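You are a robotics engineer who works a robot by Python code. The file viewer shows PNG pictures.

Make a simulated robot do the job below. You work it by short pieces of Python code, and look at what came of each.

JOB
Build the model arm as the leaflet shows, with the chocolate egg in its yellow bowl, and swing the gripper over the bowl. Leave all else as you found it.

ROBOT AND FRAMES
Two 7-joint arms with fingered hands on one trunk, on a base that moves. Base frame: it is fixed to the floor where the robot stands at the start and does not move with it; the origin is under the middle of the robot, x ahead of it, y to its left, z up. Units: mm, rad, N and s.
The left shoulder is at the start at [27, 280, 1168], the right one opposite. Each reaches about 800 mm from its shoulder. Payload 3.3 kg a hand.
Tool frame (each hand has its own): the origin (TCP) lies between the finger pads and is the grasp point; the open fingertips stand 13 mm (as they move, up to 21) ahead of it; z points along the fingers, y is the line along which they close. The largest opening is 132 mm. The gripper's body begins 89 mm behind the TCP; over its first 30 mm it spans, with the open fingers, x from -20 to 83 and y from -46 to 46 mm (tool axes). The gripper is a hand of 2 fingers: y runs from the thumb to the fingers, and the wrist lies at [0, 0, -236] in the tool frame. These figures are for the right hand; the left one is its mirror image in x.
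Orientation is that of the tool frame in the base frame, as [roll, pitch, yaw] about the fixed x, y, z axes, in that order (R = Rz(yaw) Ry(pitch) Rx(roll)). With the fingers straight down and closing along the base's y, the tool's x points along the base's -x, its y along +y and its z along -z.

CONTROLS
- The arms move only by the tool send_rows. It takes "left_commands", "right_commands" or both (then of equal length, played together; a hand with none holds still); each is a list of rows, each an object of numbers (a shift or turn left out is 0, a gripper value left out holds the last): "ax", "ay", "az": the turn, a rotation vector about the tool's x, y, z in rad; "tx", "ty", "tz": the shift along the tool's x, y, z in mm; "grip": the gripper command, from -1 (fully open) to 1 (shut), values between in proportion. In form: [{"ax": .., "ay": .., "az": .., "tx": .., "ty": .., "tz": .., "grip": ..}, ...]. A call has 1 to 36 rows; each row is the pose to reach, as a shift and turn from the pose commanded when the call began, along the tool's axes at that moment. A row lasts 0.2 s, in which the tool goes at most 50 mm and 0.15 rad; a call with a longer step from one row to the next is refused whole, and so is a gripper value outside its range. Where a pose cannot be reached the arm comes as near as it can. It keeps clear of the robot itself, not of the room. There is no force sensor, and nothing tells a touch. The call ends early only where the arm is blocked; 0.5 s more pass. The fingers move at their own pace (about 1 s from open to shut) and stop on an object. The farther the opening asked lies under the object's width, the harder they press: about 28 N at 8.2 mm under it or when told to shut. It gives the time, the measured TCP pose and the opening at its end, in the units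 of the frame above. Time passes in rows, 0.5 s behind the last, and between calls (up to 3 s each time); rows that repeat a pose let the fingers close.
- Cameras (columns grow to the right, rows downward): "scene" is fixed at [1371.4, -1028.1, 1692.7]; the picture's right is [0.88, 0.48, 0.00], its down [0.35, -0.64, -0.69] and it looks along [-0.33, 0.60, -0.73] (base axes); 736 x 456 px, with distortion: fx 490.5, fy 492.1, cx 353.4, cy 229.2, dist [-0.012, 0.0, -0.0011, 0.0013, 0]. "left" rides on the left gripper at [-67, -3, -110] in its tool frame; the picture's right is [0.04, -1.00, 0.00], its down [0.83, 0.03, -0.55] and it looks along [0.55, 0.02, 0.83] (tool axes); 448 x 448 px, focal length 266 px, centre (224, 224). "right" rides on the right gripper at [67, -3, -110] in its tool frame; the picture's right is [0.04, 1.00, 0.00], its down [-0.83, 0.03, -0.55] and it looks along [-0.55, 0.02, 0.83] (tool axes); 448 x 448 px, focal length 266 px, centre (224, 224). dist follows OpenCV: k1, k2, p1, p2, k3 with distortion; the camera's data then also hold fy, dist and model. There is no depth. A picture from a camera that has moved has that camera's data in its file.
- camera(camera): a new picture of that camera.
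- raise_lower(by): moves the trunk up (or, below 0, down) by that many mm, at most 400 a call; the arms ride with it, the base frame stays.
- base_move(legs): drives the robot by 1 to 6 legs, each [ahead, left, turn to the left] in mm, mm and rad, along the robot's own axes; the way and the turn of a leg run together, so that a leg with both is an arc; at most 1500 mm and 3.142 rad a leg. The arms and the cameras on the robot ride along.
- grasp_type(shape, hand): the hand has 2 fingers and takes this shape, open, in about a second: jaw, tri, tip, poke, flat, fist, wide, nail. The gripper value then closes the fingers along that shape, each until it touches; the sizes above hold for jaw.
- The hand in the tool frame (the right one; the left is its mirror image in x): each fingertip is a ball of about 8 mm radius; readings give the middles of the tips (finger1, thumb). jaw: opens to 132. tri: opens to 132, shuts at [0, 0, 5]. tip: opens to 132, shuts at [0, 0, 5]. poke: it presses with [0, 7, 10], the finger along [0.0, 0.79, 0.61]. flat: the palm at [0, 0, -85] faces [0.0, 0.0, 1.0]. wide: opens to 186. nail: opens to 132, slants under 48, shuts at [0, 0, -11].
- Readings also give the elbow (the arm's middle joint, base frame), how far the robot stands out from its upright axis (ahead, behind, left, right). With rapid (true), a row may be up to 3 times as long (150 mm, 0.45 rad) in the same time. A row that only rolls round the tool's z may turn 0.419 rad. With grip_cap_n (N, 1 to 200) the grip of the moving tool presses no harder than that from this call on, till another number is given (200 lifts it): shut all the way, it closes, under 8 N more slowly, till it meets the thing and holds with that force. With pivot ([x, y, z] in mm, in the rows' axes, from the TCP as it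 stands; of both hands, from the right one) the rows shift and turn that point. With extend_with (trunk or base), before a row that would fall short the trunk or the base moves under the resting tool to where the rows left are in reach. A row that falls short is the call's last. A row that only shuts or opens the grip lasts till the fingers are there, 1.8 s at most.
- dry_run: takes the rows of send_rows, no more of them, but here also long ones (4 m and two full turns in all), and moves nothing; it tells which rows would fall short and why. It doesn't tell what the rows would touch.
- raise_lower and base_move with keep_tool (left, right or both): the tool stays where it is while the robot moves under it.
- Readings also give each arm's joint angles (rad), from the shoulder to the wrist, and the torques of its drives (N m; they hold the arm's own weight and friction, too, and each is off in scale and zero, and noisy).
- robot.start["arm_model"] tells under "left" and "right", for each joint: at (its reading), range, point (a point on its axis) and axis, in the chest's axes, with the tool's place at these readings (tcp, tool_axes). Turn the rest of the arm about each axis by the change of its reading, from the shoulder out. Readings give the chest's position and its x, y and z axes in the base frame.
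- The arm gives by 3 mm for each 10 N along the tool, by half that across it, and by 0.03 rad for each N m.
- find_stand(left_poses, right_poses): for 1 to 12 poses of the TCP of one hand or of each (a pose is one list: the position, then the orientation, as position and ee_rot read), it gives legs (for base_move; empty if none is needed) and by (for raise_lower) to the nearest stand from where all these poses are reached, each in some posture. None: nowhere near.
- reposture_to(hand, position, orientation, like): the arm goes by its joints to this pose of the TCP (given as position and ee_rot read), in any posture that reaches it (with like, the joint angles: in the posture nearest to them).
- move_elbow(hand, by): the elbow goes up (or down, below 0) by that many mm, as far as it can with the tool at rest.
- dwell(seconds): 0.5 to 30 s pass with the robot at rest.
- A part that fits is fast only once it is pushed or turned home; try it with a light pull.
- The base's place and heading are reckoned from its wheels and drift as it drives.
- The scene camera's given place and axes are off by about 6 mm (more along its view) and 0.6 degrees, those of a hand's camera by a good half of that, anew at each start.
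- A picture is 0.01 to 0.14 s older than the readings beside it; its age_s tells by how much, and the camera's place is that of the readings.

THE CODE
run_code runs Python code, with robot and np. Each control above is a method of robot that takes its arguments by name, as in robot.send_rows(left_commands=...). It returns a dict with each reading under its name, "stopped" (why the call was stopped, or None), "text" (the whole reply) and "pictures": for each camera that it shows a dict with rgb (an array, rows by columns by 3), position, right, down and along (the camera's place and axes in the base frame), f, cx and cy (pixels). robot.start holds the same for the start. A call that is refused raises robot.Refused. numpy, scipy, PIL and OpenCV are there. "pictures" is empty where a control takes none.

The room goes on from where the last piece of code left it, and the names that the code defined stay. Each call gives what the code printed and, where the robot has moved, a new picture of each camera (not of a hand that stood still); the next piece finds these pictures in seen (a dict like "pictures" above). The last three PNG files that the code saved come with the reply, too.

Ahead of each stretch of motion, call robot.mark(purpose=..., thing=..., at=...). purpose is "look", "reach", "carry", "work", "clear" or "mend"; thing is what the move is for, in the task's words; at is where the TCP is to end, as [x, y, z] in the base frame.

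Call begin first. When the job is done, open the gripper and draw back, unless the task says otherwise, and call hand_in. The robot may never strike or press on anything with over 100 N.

Request:
begin()

```text
The code runs in /workdir/runs/start0.
t: 0.0
left_position: [344.4, 39.3, 928.2]
left_ee_rot: [3.139, -0.003, 3.141]
left_opening: 132.1
left_shape: jaw
left_fingertips: [[0.3, 73.5, 4.8], [0.7, -74.8, 5.6]]
left_joint angles: [2.065, -0.063, -1.885, 1.684, -1.176, 0.415, -1.384]
left_joint torques: [11.4, 3.08, 4.97, -2.49, -0.02, 0.06, -0.05]
left_elbow: [290.7, 235.0, 1291.9]
right_position: [344.0, -222.8, 917.0]
right_ee_rot: [3.142, -0.002, 3.141]
right_opening: 131.9
right_shape: jaw
right_fingertips: [[0.7, 74.1, 4.7], [0.1, -73.5, 4.8]]
right_joint angles: [1.895, 0.569, -1.721, 2.07, -1.461, 0.216, 1.496]
right_joint torques: [12.51, -0.88, 4.6, -1.47, -0.06, -0.03, -0.02]
right_elbow: [278.3, -414.6, 1238.4]
trunk travel left (down, up): [-450.0, 311.0]
robot x, y, heading: [-1.8, -1.7, -0.007]
stands out: [436.0, 280.0, 334.0, 476.0]
chest position: [11.5, -1.8, 1168.9]
chest axes: [[0.9993, 0.0, -0.0372], [0.0, 1.0, 0.0011], [0.0372, -0.0011, 0.9993]]
at 0 s; pictures: scene, right, left
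```

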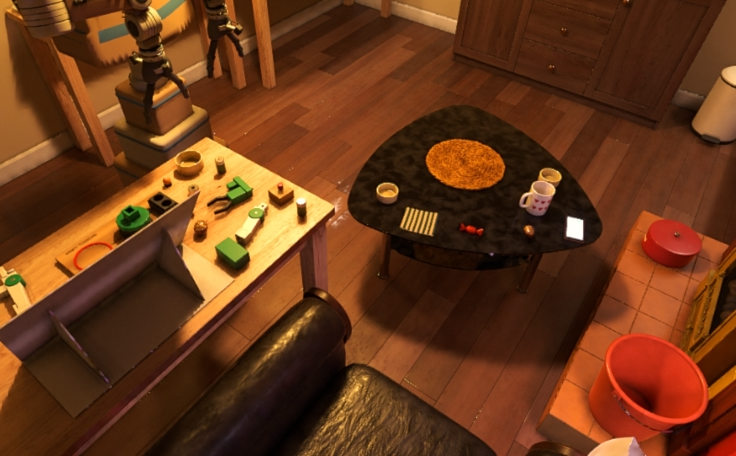

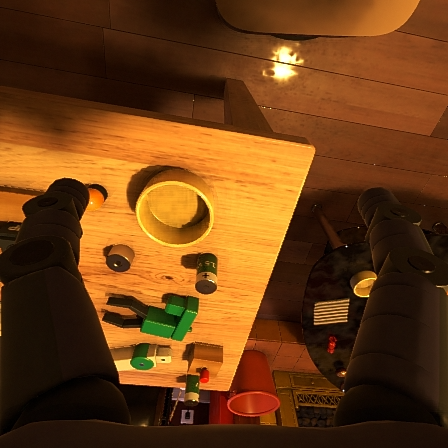

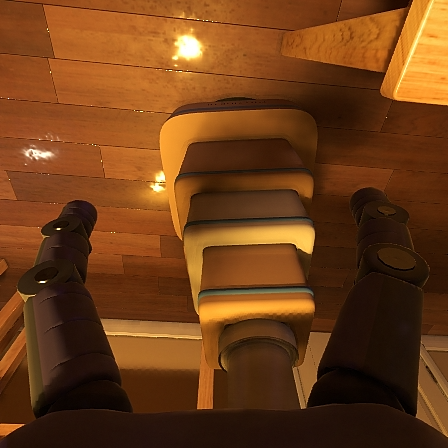

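```python
import numpy as np, cv2
from PIL import Image
print(robot.start.keys())
P=robot.start['pictures']
for k,v in P.items():
    print(k,{a:(b if a!='rgb' else b.shape) for a,b in v.items()})
print(robot.start['arm_model'])
def save(img,name,box=None,s=3):
    if box: img=img[box[1]:box[3],box[0]:box[2]]
    Image.fromarray(img).resize((int(img.shape[1]*s),int(img.shape[0]*s)),Image.LANCZOS).save(name)
save(P['scene']['rgb'],'a.png',(0,120,350,440),4)
save(P['right']['rgb'],'b.png',None,3)
```

```text
dict_keys(['stopped', 'text', 't', 'left_position', 'left_ee_rot', 'left_opening', 'left_shape', 'left_fingertips', 'left_joint angles', 'left_joint torques', 'left_elbow', 'right_position', 'right_ee_rot', 'right_opening', 'right_shape', 'right_fingertips', 'right_joint angles', 'right_joint torques', 'right_elbow', 'trunk travel left (down, up)', 'robot x, y, heading', 'stands out', 'chest position', 'chest axes', 'pictures', 'arm_model'])
scene {'position': array([ 1371.4, -1028.1,  1692.7]), 'right': array([0.8759, 0.4825, 0.    ]), 'down': array([ 0.3502, -0.6356, -0.688 ]), 'along': array([-0.332 ,  0.6026, -0.7257]), 'f': 490.5, 'cx': 353.4, 'cy': 229.2, 'fy': 492.1, 'dist': array([-0.012 ,  0.    , -0.0011,  0.0013,  0.    ]), 'model': 'radial', 'age_s': 0.036, 'rgb': (456, 736, 3)}
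right {'position': array([ 278.1, -224.9, 1027.9]), 'right': array([-3.990e-02,  9.992e-01, -8.000e-04]), 'down': array([0.8331, 0.0338, 0.5522]), 'along': array([ 0.5518,  0.0214, -0.8338]), 'f': 266.4, 'cx': 224.0, 'cy': 224.0, 'age_s': 0.038, 'rgb': (448, 448, 3)}
left {'position': array([ 413. ,   35.7, 1038.2]), 'right': array([-0.0419, -0.9992, -0.003 ]), 'down': array([-0.831 ,  0.0332,  0.5552]), 'along': array([-0.5546,  0.0257, -0.8317]), 'f': 266.4, 'cx': 224.0, 'cy': 224.0, 'age_s': 0.031, 'rgb': (448, 448, 3)}
{'left': {'at': [2.06472, -0.06196, -1.88513, 1.68442, -1.1767, 0.41609, -1.38492], 'range': [[-1.15192, 2.96706], [-0.40143, 2.56563], [-2.56563, 2.56563], [0.03491, 2.51327], [-1.46608, 1.46608], [-2.00713, 2.00713], [-3.00197, 3.00197]], 'point': [[15.4, 215.4, 0.6], [15.4, 281.5, 0.5], [92.0, 276.1, 42.2], [273.5, 236.7, 130.9], [297.6, 46.5, 73.9], [328.3, 41.2, 10.3], [330.5, 41.1, -44.6]], 'axis': [[0.0, -1.0, 0.0011], [-0.4776, 0.001, 0.8786], [-0.8769, 0.0614, -0.4768], [0.471, 0.3076, -0.8267], [-0.8821, 0.1687, -0.4398], [0.1848, 0.9828, 0.0065], [-0.0398, 0.0009, 0.9992]], 'slides': [False, False, False, False, False, False, False], 'tcp': [337.7, 40.9, -225.8], 'tool_axes': [[-0.9992, 0.0, -0.0398], [0.0, 1.0, -0.0009], [0.0398, -0.0009, -0.9992]]}, 'right': {'at': [1.89508, 0.56863, -1.72107, 2.06979, -1.46084, 0.21572, 1.49487], 'range': [[-1.15192, 2.96706], [-0.40143, 2.56563], [-2.56563, 2.56563], [0.03491, 2.51327], [-1.46608, 1.46608], [-2.00713, 2.00713], [-3.00197, 3.00197]], 'point': [[15.4, -212.9, 1.1], [15.4, -279.0, 1.1], [85.1, -326.0, 24.9], [263.3, -412.1, 81.3], [311.0, -218.3, 67.7], [328.9, -219.6, -0.8], [331.1, -219.7, -55.8]], 'axis': [[0.0, -1.0, 0.0011], [0.3224, -0.001, -0.9466], [0.7977, -0.5382, 0.2723], [-0.2425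, 0.1272, 0.9618], [0.9647, -0.0739, 0.253], [0.076, 0.9971, 0.0015], [0.04, -0.0016, -0.9992]], 'slides': [False, False, False, False, False, False, False], 'tcp': [338.3, -219.9, -237.0], 'tool_axes': [[-0.9992, 0.0001, -0.04], [0.0002, 1.0, -0.0016], [0.04, -0.0016, -0.9992]]}}
at 0 s; pictures: a.png, b.png
```

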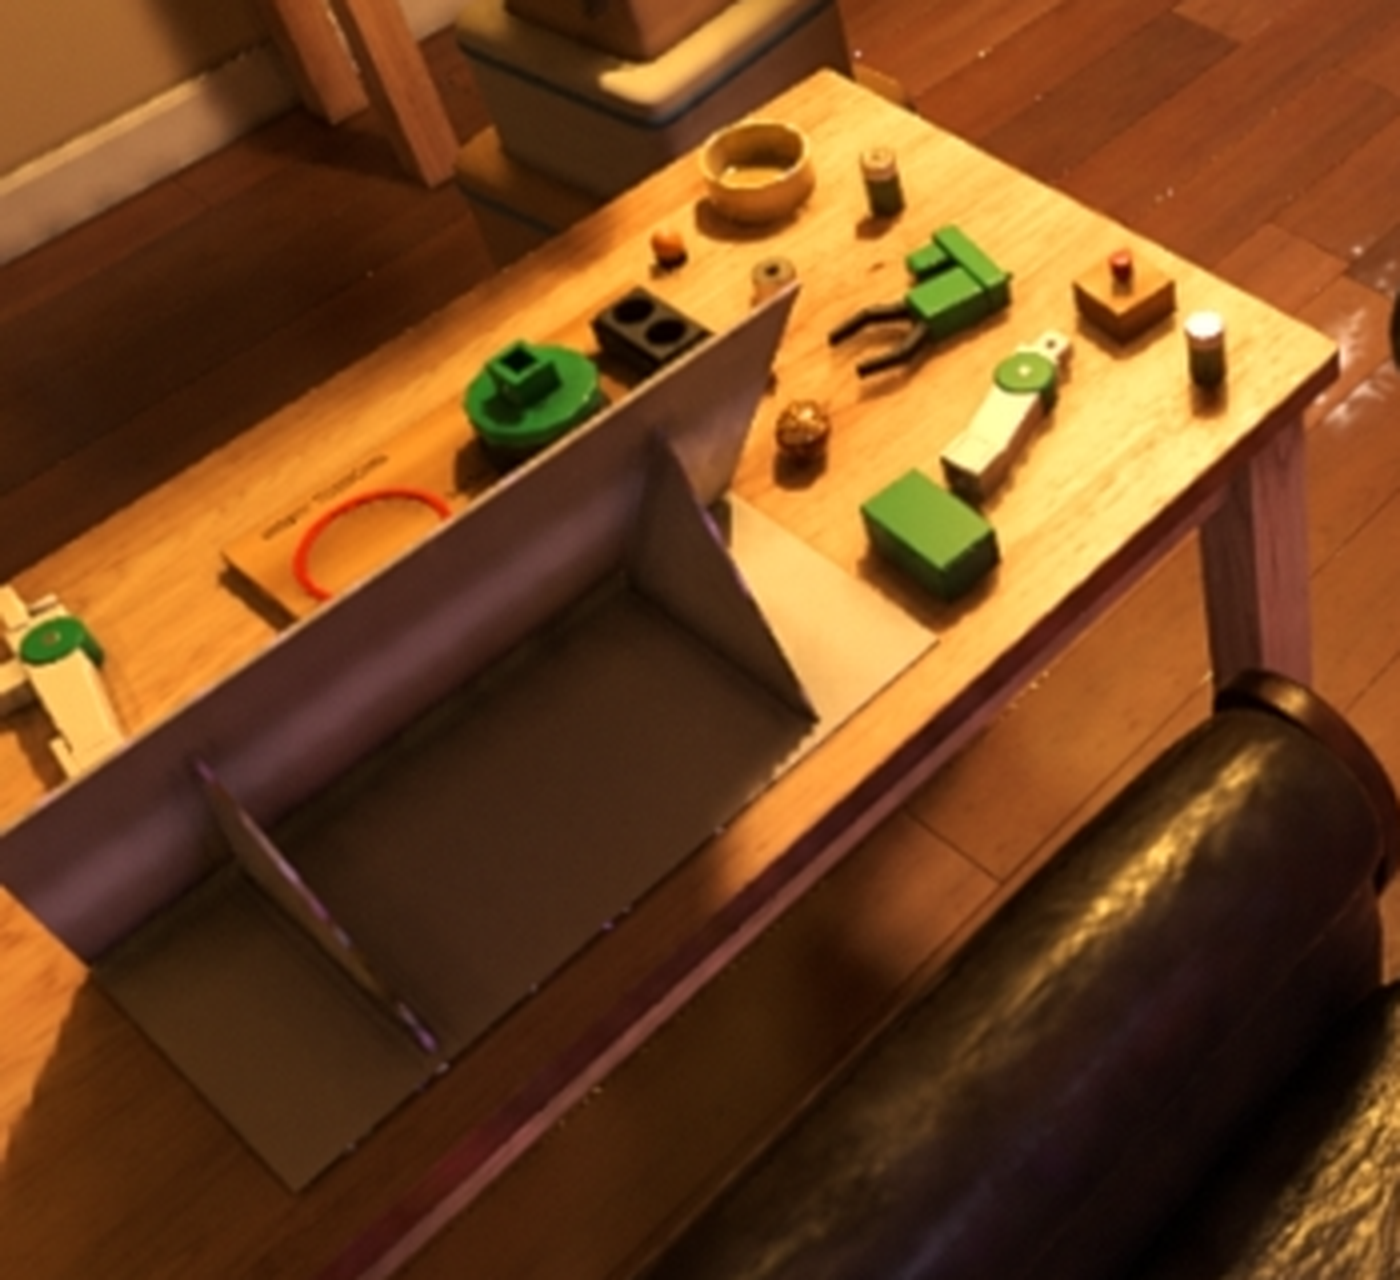

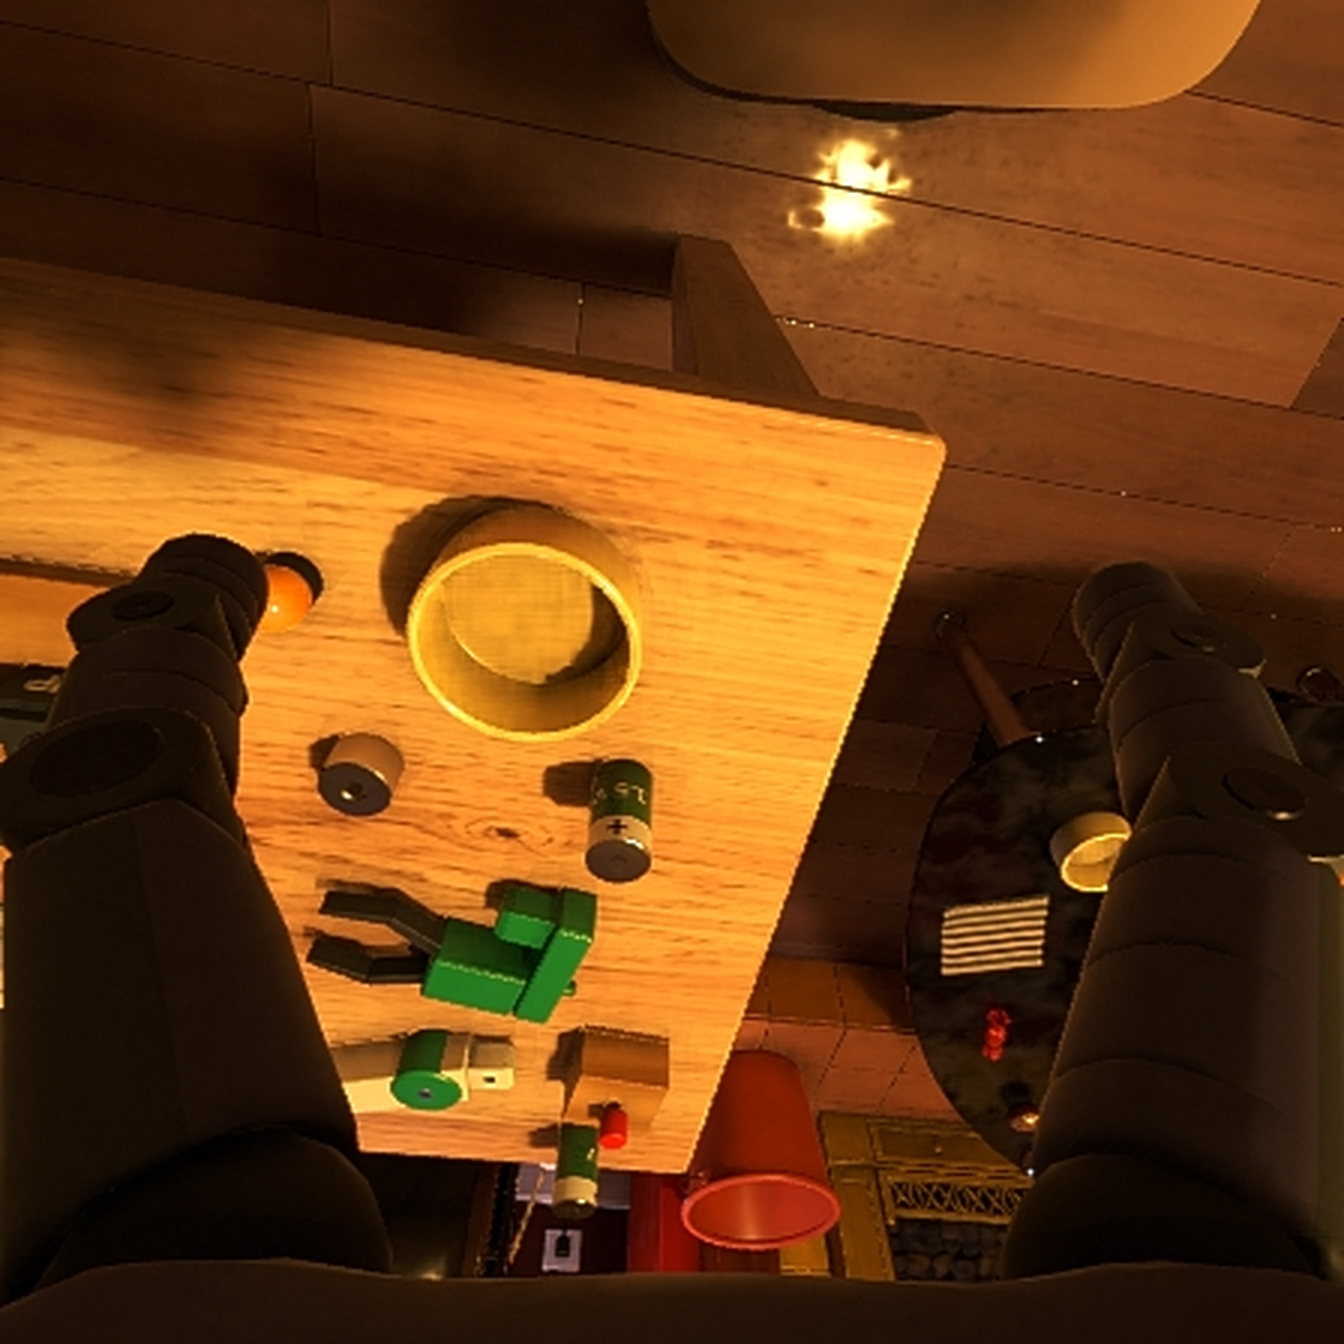

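```python
from scipy.spatial.transform import Rotation as Rot
np.set_printoptions(precision=1,suppress=True,linewidth=160)
def ray(c,u,v):
    fy=c.get('fy',c['f'])
    if 'dist' in c:
        K=np.array([[c['f'],0,c['cx']],[0,fy,c['cy']],[0,0,1]])
        x,y=cv2.undistortPoints(np.array([[[u,v]]],float),K,np.array(c['dist'],float))[0,0]
    else:
        x,y=(u-c['cx'])/c['f'],(v-c['cy'])/fy
    d=np.array(c['along'])+x*np.array(c['right'])+y*np.array(c['down'])
    return np.array(c['position'],float),d/np.linalg.norm(d)
def onz(c,u,v,z):
    o,d=ray(c,u,v); return o+d*(z-o[2])/d[2]
def tri(*obs):
    A=np.zeros((3,3));b=np.zeros(3);rs=[ray(*o) for o in obs]
    for o,d in rs:
        M=np.eye(3)-np.outer(d,d);A+=M;b+=M@o
    p=np.linalg.solve(A,b)
    return p,[round(float(np.linalg.norm(np.cross(p-o,d))),1) for o,d in rs]
def proj(c,p):
    q=np.array(p,float)-c['position'];x=q@c['right']/(q@c['along']);y=q@c['down']/(q@c['along'])
    if 'dist' in c:
        k1,k2,p1,p2,k3=c['dist'];r=x*x+y*y;m=1+k1*r+k2*r*r
        x,y=x*m+2*p1*x*y+p2*(r+2*x*x),y*m+p1*(r+2*y*y)+2*p2*x*y
    return np.array([c['cx']+c['f']*x,c['cy']+c.get('fy',c['f'])*y])
S0=P['scene'];R0=P['right']
def s_(u,v): return (S0,u/4-.5+0,120+v/4-.5)
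def r_(u,v): return (R0,u/3-.5,v/3-.5)
print('corner near',tri(s_(826,70),r_(945,445)))
print('corner far',tri(s_(1338,350),r_(688,1172)))
print('bat1 top',tri(s_(878,158),r_(618,860)))
print('bowl rim',tri(s_(756,155),r_(524,640)))
print('ball',tri(s_(668,245),r_(280,597)))
print('knob top',tri(s_(773,272),r_(354,788)))
print('red',tri(s_(1120,258),r_(613,1138)))
print('disc',tri(s_(1024,371),r_(426,1092)))
```

```text
corner near (array([ 353.4, -137.9,  774.8]), [2.7, 2.7])
corner far (array([ 856.8, -197.1,  759.1]), [6.4, 6.4])
bat1 top (array([ 501.2, -239.9,  815.4]), [3.5, 3.5])
bowl rim (array([ 412.2, -271.2,  805.1]), [3.6, 3.6])
ball (array([ 408.8, -360.1,  785.4]), [6.7, 6.7])
knob top (array([ 493.5, -347.9,  787.8]), [5.4, 5.4])
red (array([ 711.3, -242. ,  812. ]), [3.2, 3.2])
disc (array([ 706.3, -345.3,  792.2]), [4.9, 4.9])
at 0 s; pictures: none, as the robot has not moved
```

```python
for n,(u,v,z) in dict(c1=(826,70,765),c2=(1338,350,765),e1=(0,580,765),e2=(330,1280,765),
 stand_back1=(936,640,765),stand_back2=(297,1190,765),stand_f2=(92,968,765),stand_f1=(730,497,765),
 bowl=(756,155,800),ball=(668,245,778),knob=(773,272,785),bat1=(878,158,815),bat2=(1205,325,815),gold=(803,428,780),green=(928,520,795),
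 holder=(650,320,800),turn=(520,358,830),ring=(375,550,775),plate=(222,548,775),armL=(55,640,790),gripperp=(950,290,785)).items():
    print(n,onz(*s_(u,v),z))
for z in (950,1000,1050): print(z,onz(*s_(798,283),z),onz(*s_(0,835),z))
save(P['scene']['rgb'],'a.png',(90,130,330,290),6)
```

```text
c1 [ 342.8 -131.8  765. ]
c2 [ 860.7 -210.5  765. ]
e1 [ 242.2 -783.2  765. ]
e2 [ 763.4 -974.8  765. ]
stand_back1 [ 776.4 -539.6  765. ]
stand_back2 [ 714.9 -953.1  765. ]
stand_f2 [ 524.1 -925.4  765. ]
stand_f1 [ 590.  -512.7  765. ]
bowl [ 405.4 -270.4  800. ]
ball [ 396.3 -359.6  778. ]
knob [ 488.3 -350.7  785. ]
bat1 [ 500.7 -243.6  815. ]
bat2 [ 800.3 -276.3  815. ]
gold [ 602.8 -452.9  780. ]
green [ 733.9 -485.1  795. ]
holder [ 463.2 -438.3  800. ]
turn [ 446.4 -524.2  830. ]
ring [ 436.6 -657.5  775. ]
plate [ 352.2 -702.5  775. ]
armL [ 342.2 -802.6  790. ]
gripperp [ 607.9 -305.9  785. ]
950 [ 667.6 -474.1  950. ] [ 600.2 -924.   950. ]
1000 [ 714.9 -511.4 1000. ] [ 652.1 -931.  1000. ]
1050 [ 762.3 -548.7 1050. ] [ 704. -938. 1050.]
at 0 s; pictures: a.png
```

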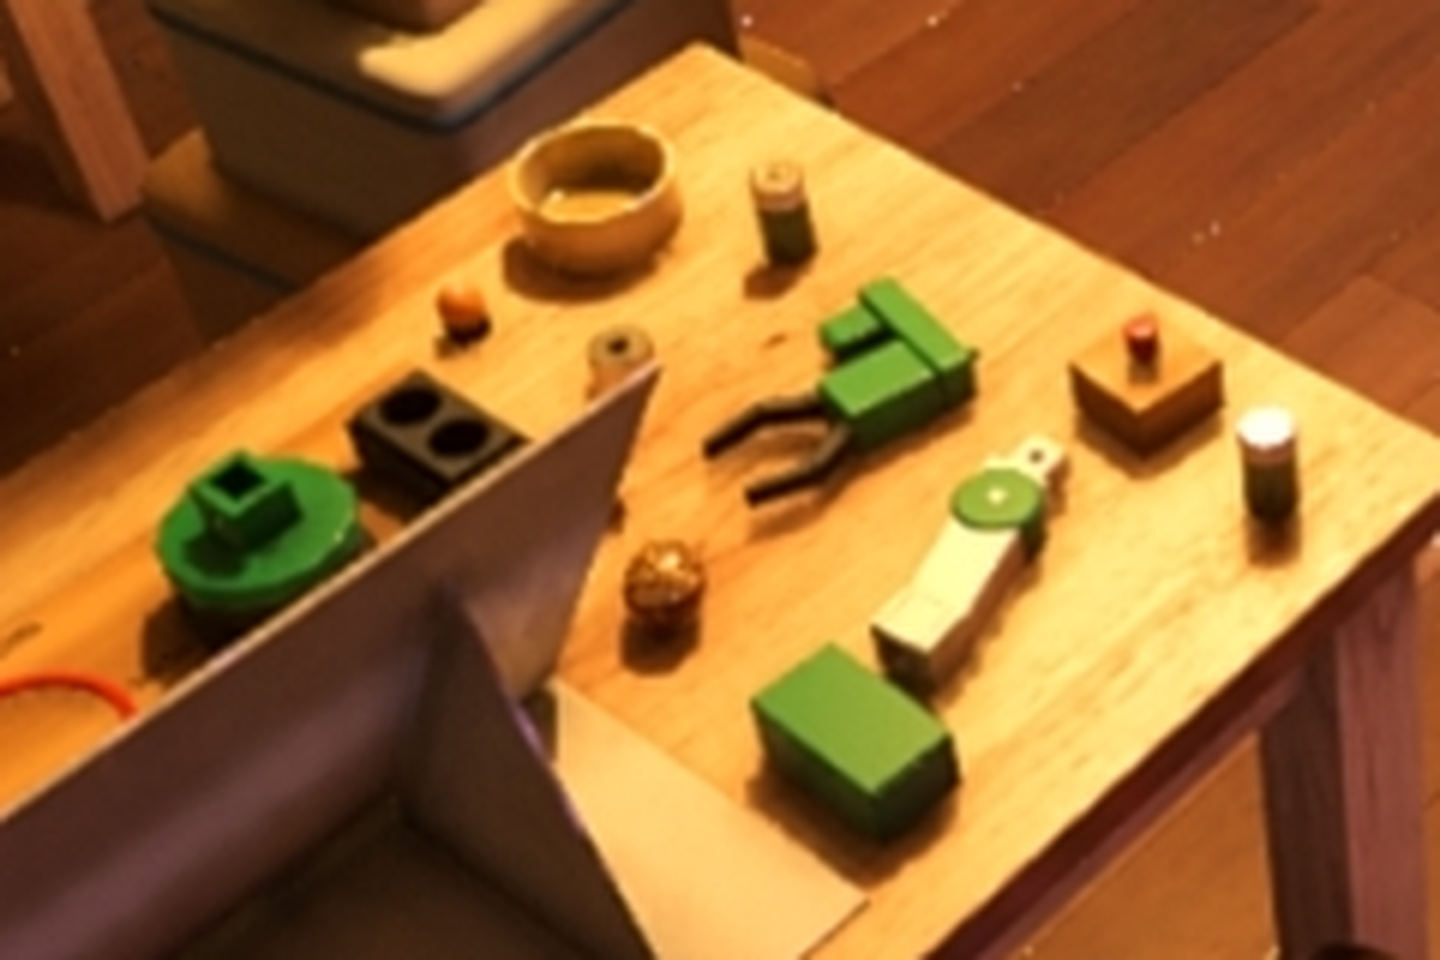

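```python
save(P['scene']['rgb'],'a.png',(0,0,400,240),4)
for n,(u,v) in dict(post1=(110,165),post2=(85,150),post3=(237,86),post4=(268,86),wall1=(0,187),wall2=(75,150),wall3=(280,40),legfar=(318,292)).items():
    print(n,onz(S0,u,v,0))
L0=P['left']
save(P['left']['rgb'],'b.png',None,2)
for z in (150,250,300): print(z,[onz(L0,u,v,z) for u,v in ((165,125),(315,120),(240,103))], onz(R0,300,33,z))
print(onz(L0,280,45,0),onz(R0,232,80,0))
```

```text
post1 [-797.3  156.9    0. ]
post2 [-1026.1   182.5     0. ]
post3 [-698.8 1140.6    0. ]
post4 [-519.3 1238.7    0. ]
wall1 [-1165.1  -250.2     0. ]
wall2 [-1076.2   155.1     0. ]
wall3 [-825.8 1817.6    0. ]
legfar [642.1 -15.8   0. ]
150 [array([210.5, 236.6, 150. ]), array([ 206.1, -242.4,  150. ]), array([265.8,  -4.8, 150. ])] [237.5 -23.5 150. ]
250 [array([233.3, 214. , 250. ]), array([ 229.4, -211.1,  250. ]), array([282.4,  -0.2, 250. ])] [242.1 -46.4 250. ]
300 [array([244.7, 202.7, 300. ]), array([ 241. , -195.4,  300. ]), array([290.6,   2.1, 300. ])] [244.4 -57.9 300. ]
[ 408.7 -142.3    0. ] [ 369.1 -194.8    0. ]
at 0 s; pictures: a.png, b.png
```

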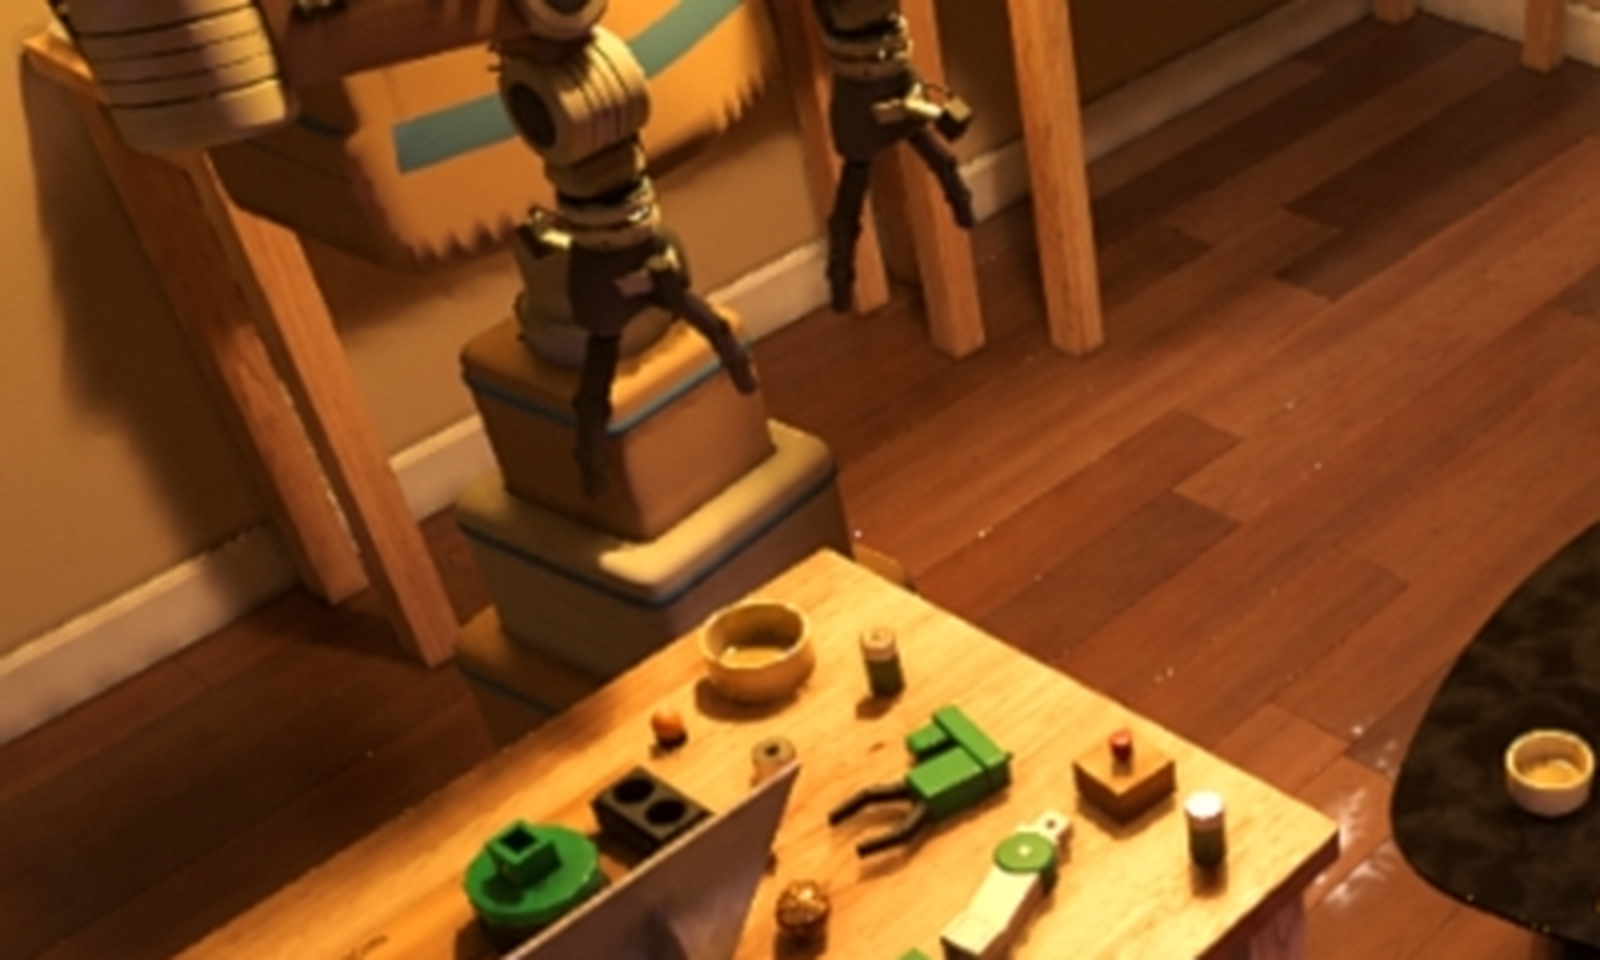

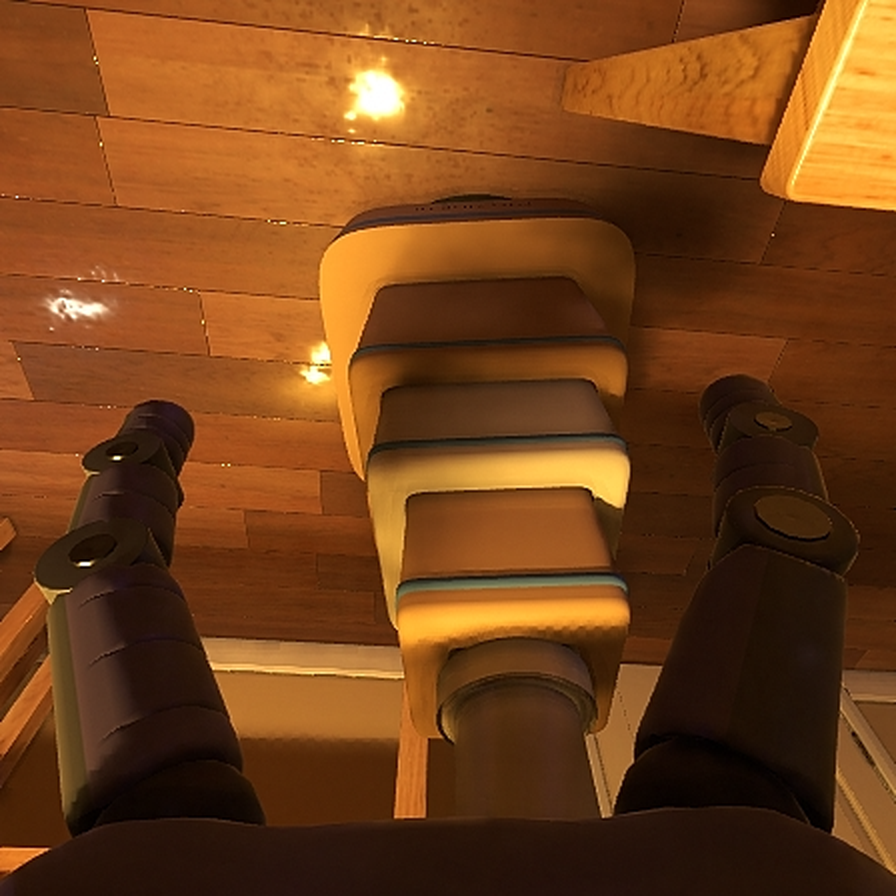

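```python
from scipy.spatial.transform import Slerp
CMD={}
LAST={}
def pose_of(r,h): return np.array(r[h+'_position'],float),Rot.from_euler('xyz',r[h+'_ee_rot'])
def sync(r,hs=('left','right')):
    for h in hs: CMD[h]=pose_of(r,h)
def show(r,hs=('left','right')):
    LAST['r']=r
    print('t',r['t'],'stopped',r['stopped'],'base',r['robot x, y, heading'])
    for h in hs:
        print(h,r[h+'_position'],r[h+'_ee_rot'],'open',r[h+'_opening'],'q',r[h+'_joint angles'],'elbow',r[h+'_elbow'])
robot.mark(purpose='look',thing='leaflet',at=[285,-765,917])
r=robot.base_move(legs=[[10,-495,-0.143]])
show(r);sync(r);print(r['text'])
```

```text
t 3.3 stopped None base [-26.6, -497.1, -0.147]
left [321.3, -509.4, 928.2] [3.138, -0.002, 2.996] open 132.1 q [2.065, -0.065, -1.885, 1.681, -1.178, 0.419, -1.388] elbow [293.2, -307.8, 1291.0]
right [283.4, -770.0, 916.9] [3.14, -0.001, 2.996] open 131.9 q [1.895, 0.571, -1.721, 2.07, -1.461, 0.216, 1.492] elbow [189.4, -950.4, 1241.1]
t: 3.3
left_position: [321.3, -509.4, 928.2]
left_ee_rot: [3.138, -0.002, 2.996]
left_opening: 132.1
left_shape: jaw
left_fingertips: [[0.3, 73.5, 4.8], [0.7, -74.8, 5.6]]
left_joint angles: [2.065, -0.065, -1.885, 1.681, -1.178, 0.419, -1.388]
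left_joint torques: [11.49, 3.71, 5.02, -2.3, 0.01, -0.03, -0.01]
left_elbow: [293.2, -307.8, 1291.0]
right_position: [283.4, -770.0, 916.9]
right_ee_rot: [3.14, -0.001, 2.996]
right_opening: 131.9
right_shape: jaw
right_fingertips: [[0.7, 74.1, 4.7], [0.1, -73.5, 4.8]]
right_joint angles: [1.895, 0.571, -1.721, 2.07, -1.461, 0.216, 1.492]
right_joint torques: [12.53, -1.06, 4.7, -1.21, -0.06, 0.01, 0.03]
right_elbow: [189.4, -950.4, 1241.1]
trunk travel left (down, up): [-450.0, 311.0]
robot x, y, heading: [-26.6, -497.1, -0.147]
stands out: [436.0, 280.0, 334.0, 477.0]
chest position: [-14.1, -501.8, 1167.6]
chest axes: [[0.9889, -0.1438, -0.0372], [0.1439, 0.9896, 0.0015], [0.0367, -0.0068, 0.9993]]
at 3 s; pictures: scene, right, left
```

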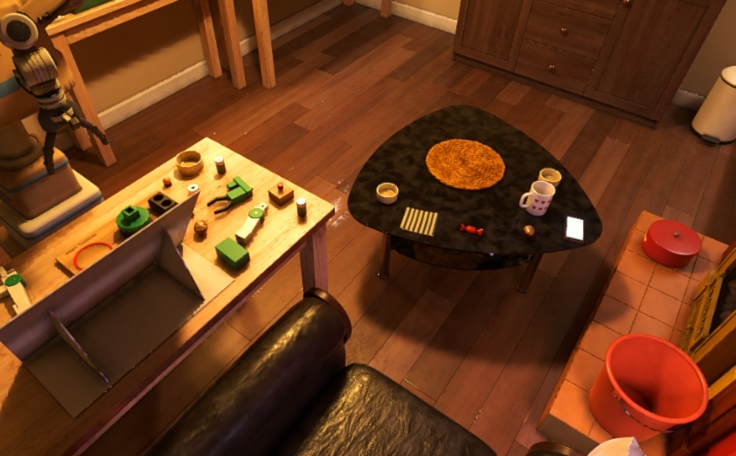

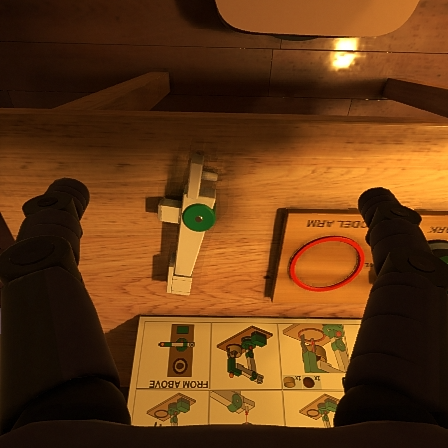

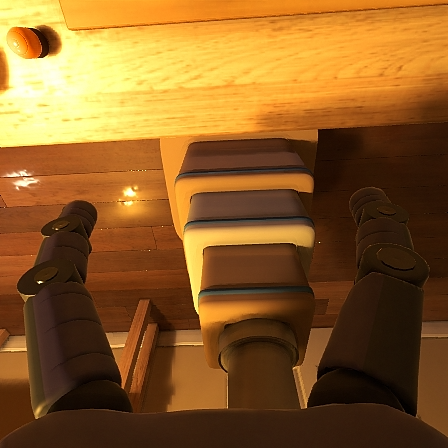

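```python
R1=seen['right'];L1=seen['left'];S1=seen['scene']
save(R1['rgb'][::-1,::-1],'a.png',(0,0,448,330),3.5)
print(R1['position'],onz(R1,139,316,765),onz(R1,340,318,765))
```

```text
[ 216.4 -762.2 1026. ] [ 540.9 -925.4  765. ] [ 578.6 -620.6  765. ]
at 3 s; pictures: a.png
```

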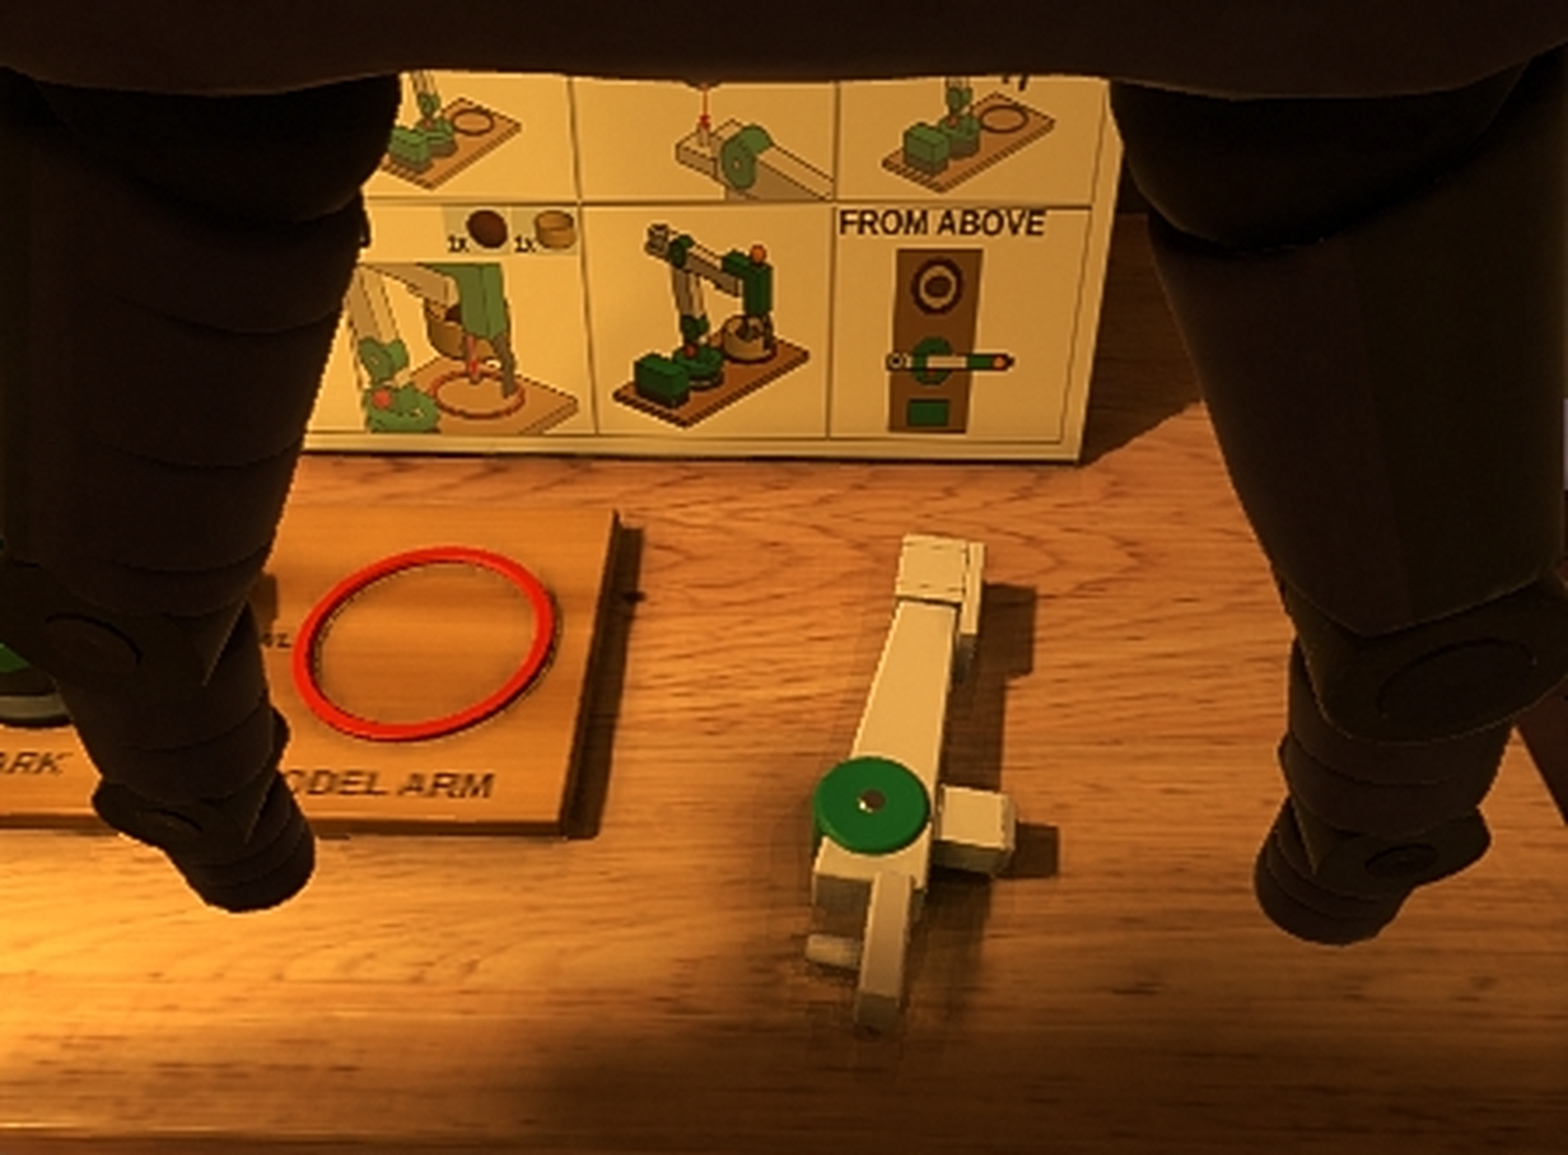

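```python
TH=-0.147
Rdown=Rot.from_euler('xyz',[np.pi,0,np.pi])
def Rz(a): return Rot.from_euler('z',a)
def Rt(yaw=0,pitch=0,roll=0):
    # yaw relative to table heading, pitch: fingers forward, roll: about the finger axis
    return Rz(TH+yaw)*Rot.from_euler('y',-pitch)*Rdown*Rot.from_euler('z',roll)
CAM={'right':np.array([67,-3,-110.]),'left':np.array([-67,-3,-110.])}
GRIP={'left':-1.,'right':-1.}
def g_of(op): return float(np.clip(1-2*op/132.,-1,1))
def plan(h,wps,v=40,w=0.13,blend=0,n=None,ease=True):
    # wps: list of (pos,R,grip or None); dense poly-line, optional corner blending, resampled in rows
    p0,R0_=CMD[h];ps=[p0];Rs=[R0_];gs=[GRIP[h]]
    for wp in wps:
        ps.append(np.array(wp[0],float) if wp[0] is not None else ps[-1]);Rs.append(wp[1] if wp[1] is not None else Rs[-1])
        gs.append(wp[2] if len(wp)>2 and wp[2] is not None else gs[-1])
    d=[max(np.linalg.norm(ps[i+1]-ps[i])/v,(Rs[i].inv()*Rs[i+1]).magnitude()/w,1e-3) for i in range(len(wps))]
    s=np.r_[0,np.cumsum(d)];N=n or max(1,int(np.ceil(s[-1]*(1.0))))
    if ease and n is None and N>=3: N+=1
    t=np.arange(1,N+1)/N
    if ease and N>=4:
        wt=np.ones(N);wt[0]=wt[-1]=0.5;t=np.cumsum(wt)/wt.sum()
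    t=np.minimum(t*s[-1],s[-1])
    sl=Slerp(s,Rot.concatenate(Rs));ps=np.array(ps)
    out=[]
    for x in t:
        b=min(blend,x,s[-1]-x);xs=np.linspace(x-b,x+b,9) if b>0 else [x]
        p=np.mean([[np.interp(y,s,ps[:,k]) for k in range(3)] for y in xs],0)
        out.append((p,sl(x),float(np.interp(x,s,gs))))
    return out
def rows_of(h,pl):
    p0,R0_=CMD[h];rows=[]
    for p,R,g in pl:
        t=R0_.inv().apply(p-p0);a=(R0_.inv()*R).as_rotvec()
        rows.append(dict(tx=float(t[0]),ty=float(t[1]),tz=float(t[2]),ax=float(a[0]),ay=float(a[1]),az=float(a[2]),grip=float(g)))
    return rows
def play(pls,quiet=False,**kw):
    N=max(len(p) for p in pls.values())
    pls={h:p+[p[-1]]*(N-len(p)) for h,p in pls.items()}
    for i in range(0,N,36):
        r=robot.send_rows(**{h+'_commands':rows_of(h,p[i:i+36]) for h,p in pls.items()},**kw)
        for h,p in pls.items():
            CMD[h]=p[i:i+36][-1][:2];GRIP[h]=p[i:i+36][-1][2]
        if r['stopped']:
            print('STOPPED',r['text']);sync(r,tuple(pls));break
    LAST['r']=r
    if not quiet: show(r,tuple(pls))
    for h in pls:
        p,R=pose_of(r,h);print(h,'err',p-CMD[h][0],(R*CMD[h][1].inv()).as_rotvec()*1000,'mrad')
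    return r
def go(h,*wps,v=40,w=0.13,blend=0,n=None,ease=True,**kw): return play({h:plan(h,wps,v,w,blend,n,ease)},**kw)
def dry(h,*wps,v=40,w=0.13,blend=0):
    pl=plan(h,wps,v,w,blend)
    if len(pl)>36: pl=[pl[i] for i in np.linspace(0,len(pl)-1,36).astype(int)]
    r=robot.dry_run(**{h+'_commands':rows_of(h,pl)});print(r['text']);return r
LC=np.array([628,-722,885.]);ln=Rz(TH).apply([-np.cos(.49),0,np.sin(.49)])
Rl=Rt(0,0.74);pl_=LC+ln*270-Rl.apply(CAM['right']);print(pl_)
dry('right',(pl_,Rl))
robot.mark(purpose='look',thing='leaflet',at=pl_.tolist())
r=go('right',(pl_,Rl))
R2=r['pictures']['right'];save(R2['rgb'][::-1,::-1],'a.png',None,3.5)
```

```text
[ 515.1 -702.2  976. ]
every row is in reach
right fingertips at the last pose, as now bent (base frame): [[527.0, -627.0, 973.0], [506.0, -773.0, 973.0]]
t 6.2 stopped None base [-26.5, -496.8, -0.147]
right [513.4, -699.2, 975.3] [3.139, 0.738, 2.99] open 131.9 q [2.023, 0.152, -2.0, 1.632, -1.112, -0.346, 1.475] elbow [223.3, -835.7, 1279.0]
right err [-1.7  3.  -0.7] [ 2.2  1.7 -2.8] mrad
Traceback (most recent call last):
  File "code7", line 61, in <module>
    R2=r['pictures']['right'];save(R2['rgb'][::-1,::-1],'a.png',None,3.5)
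       ~~~~~~~~~~~~~^^^^^^^^^
KeyError: 'right'
at 6 s; pictures: scene, right
```

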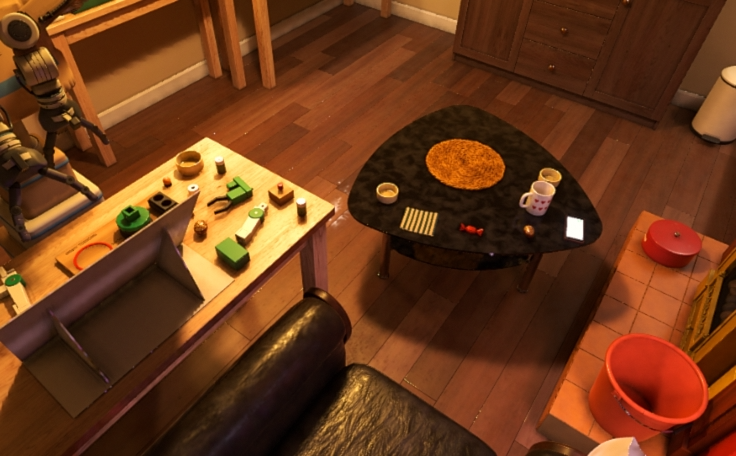

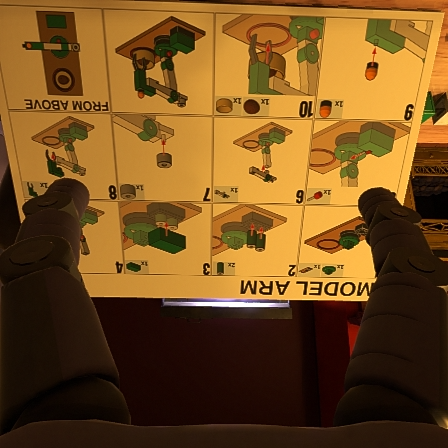

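```python
def shot(cam,n=4):
    cs=[robot.camera(camera=cam)['pictures'][cam] for _ in range(n)]
    c=dict(cs[-1]);c['rgb']=np.mean([x['rgb'] for x in cs],0).round().astype(np.uint8);return c
R2=shot('right',6)
im=R2['rgb'][::-1,::-1]
def wb(im,g=0.8):
    f=im.astype(float);w=np.percentile(f.reshape(-1,3),97,axis=0);return (np.clip(f/w,0,1)**g*255).astype(np.uint8)
save(wb(im[140:448,0:240]),'a.png',None,5)
save(wb(im[140:448,210:448]),'b.png',None,5)
```

```text
at 6 s; pictures: a.png, b.png
```

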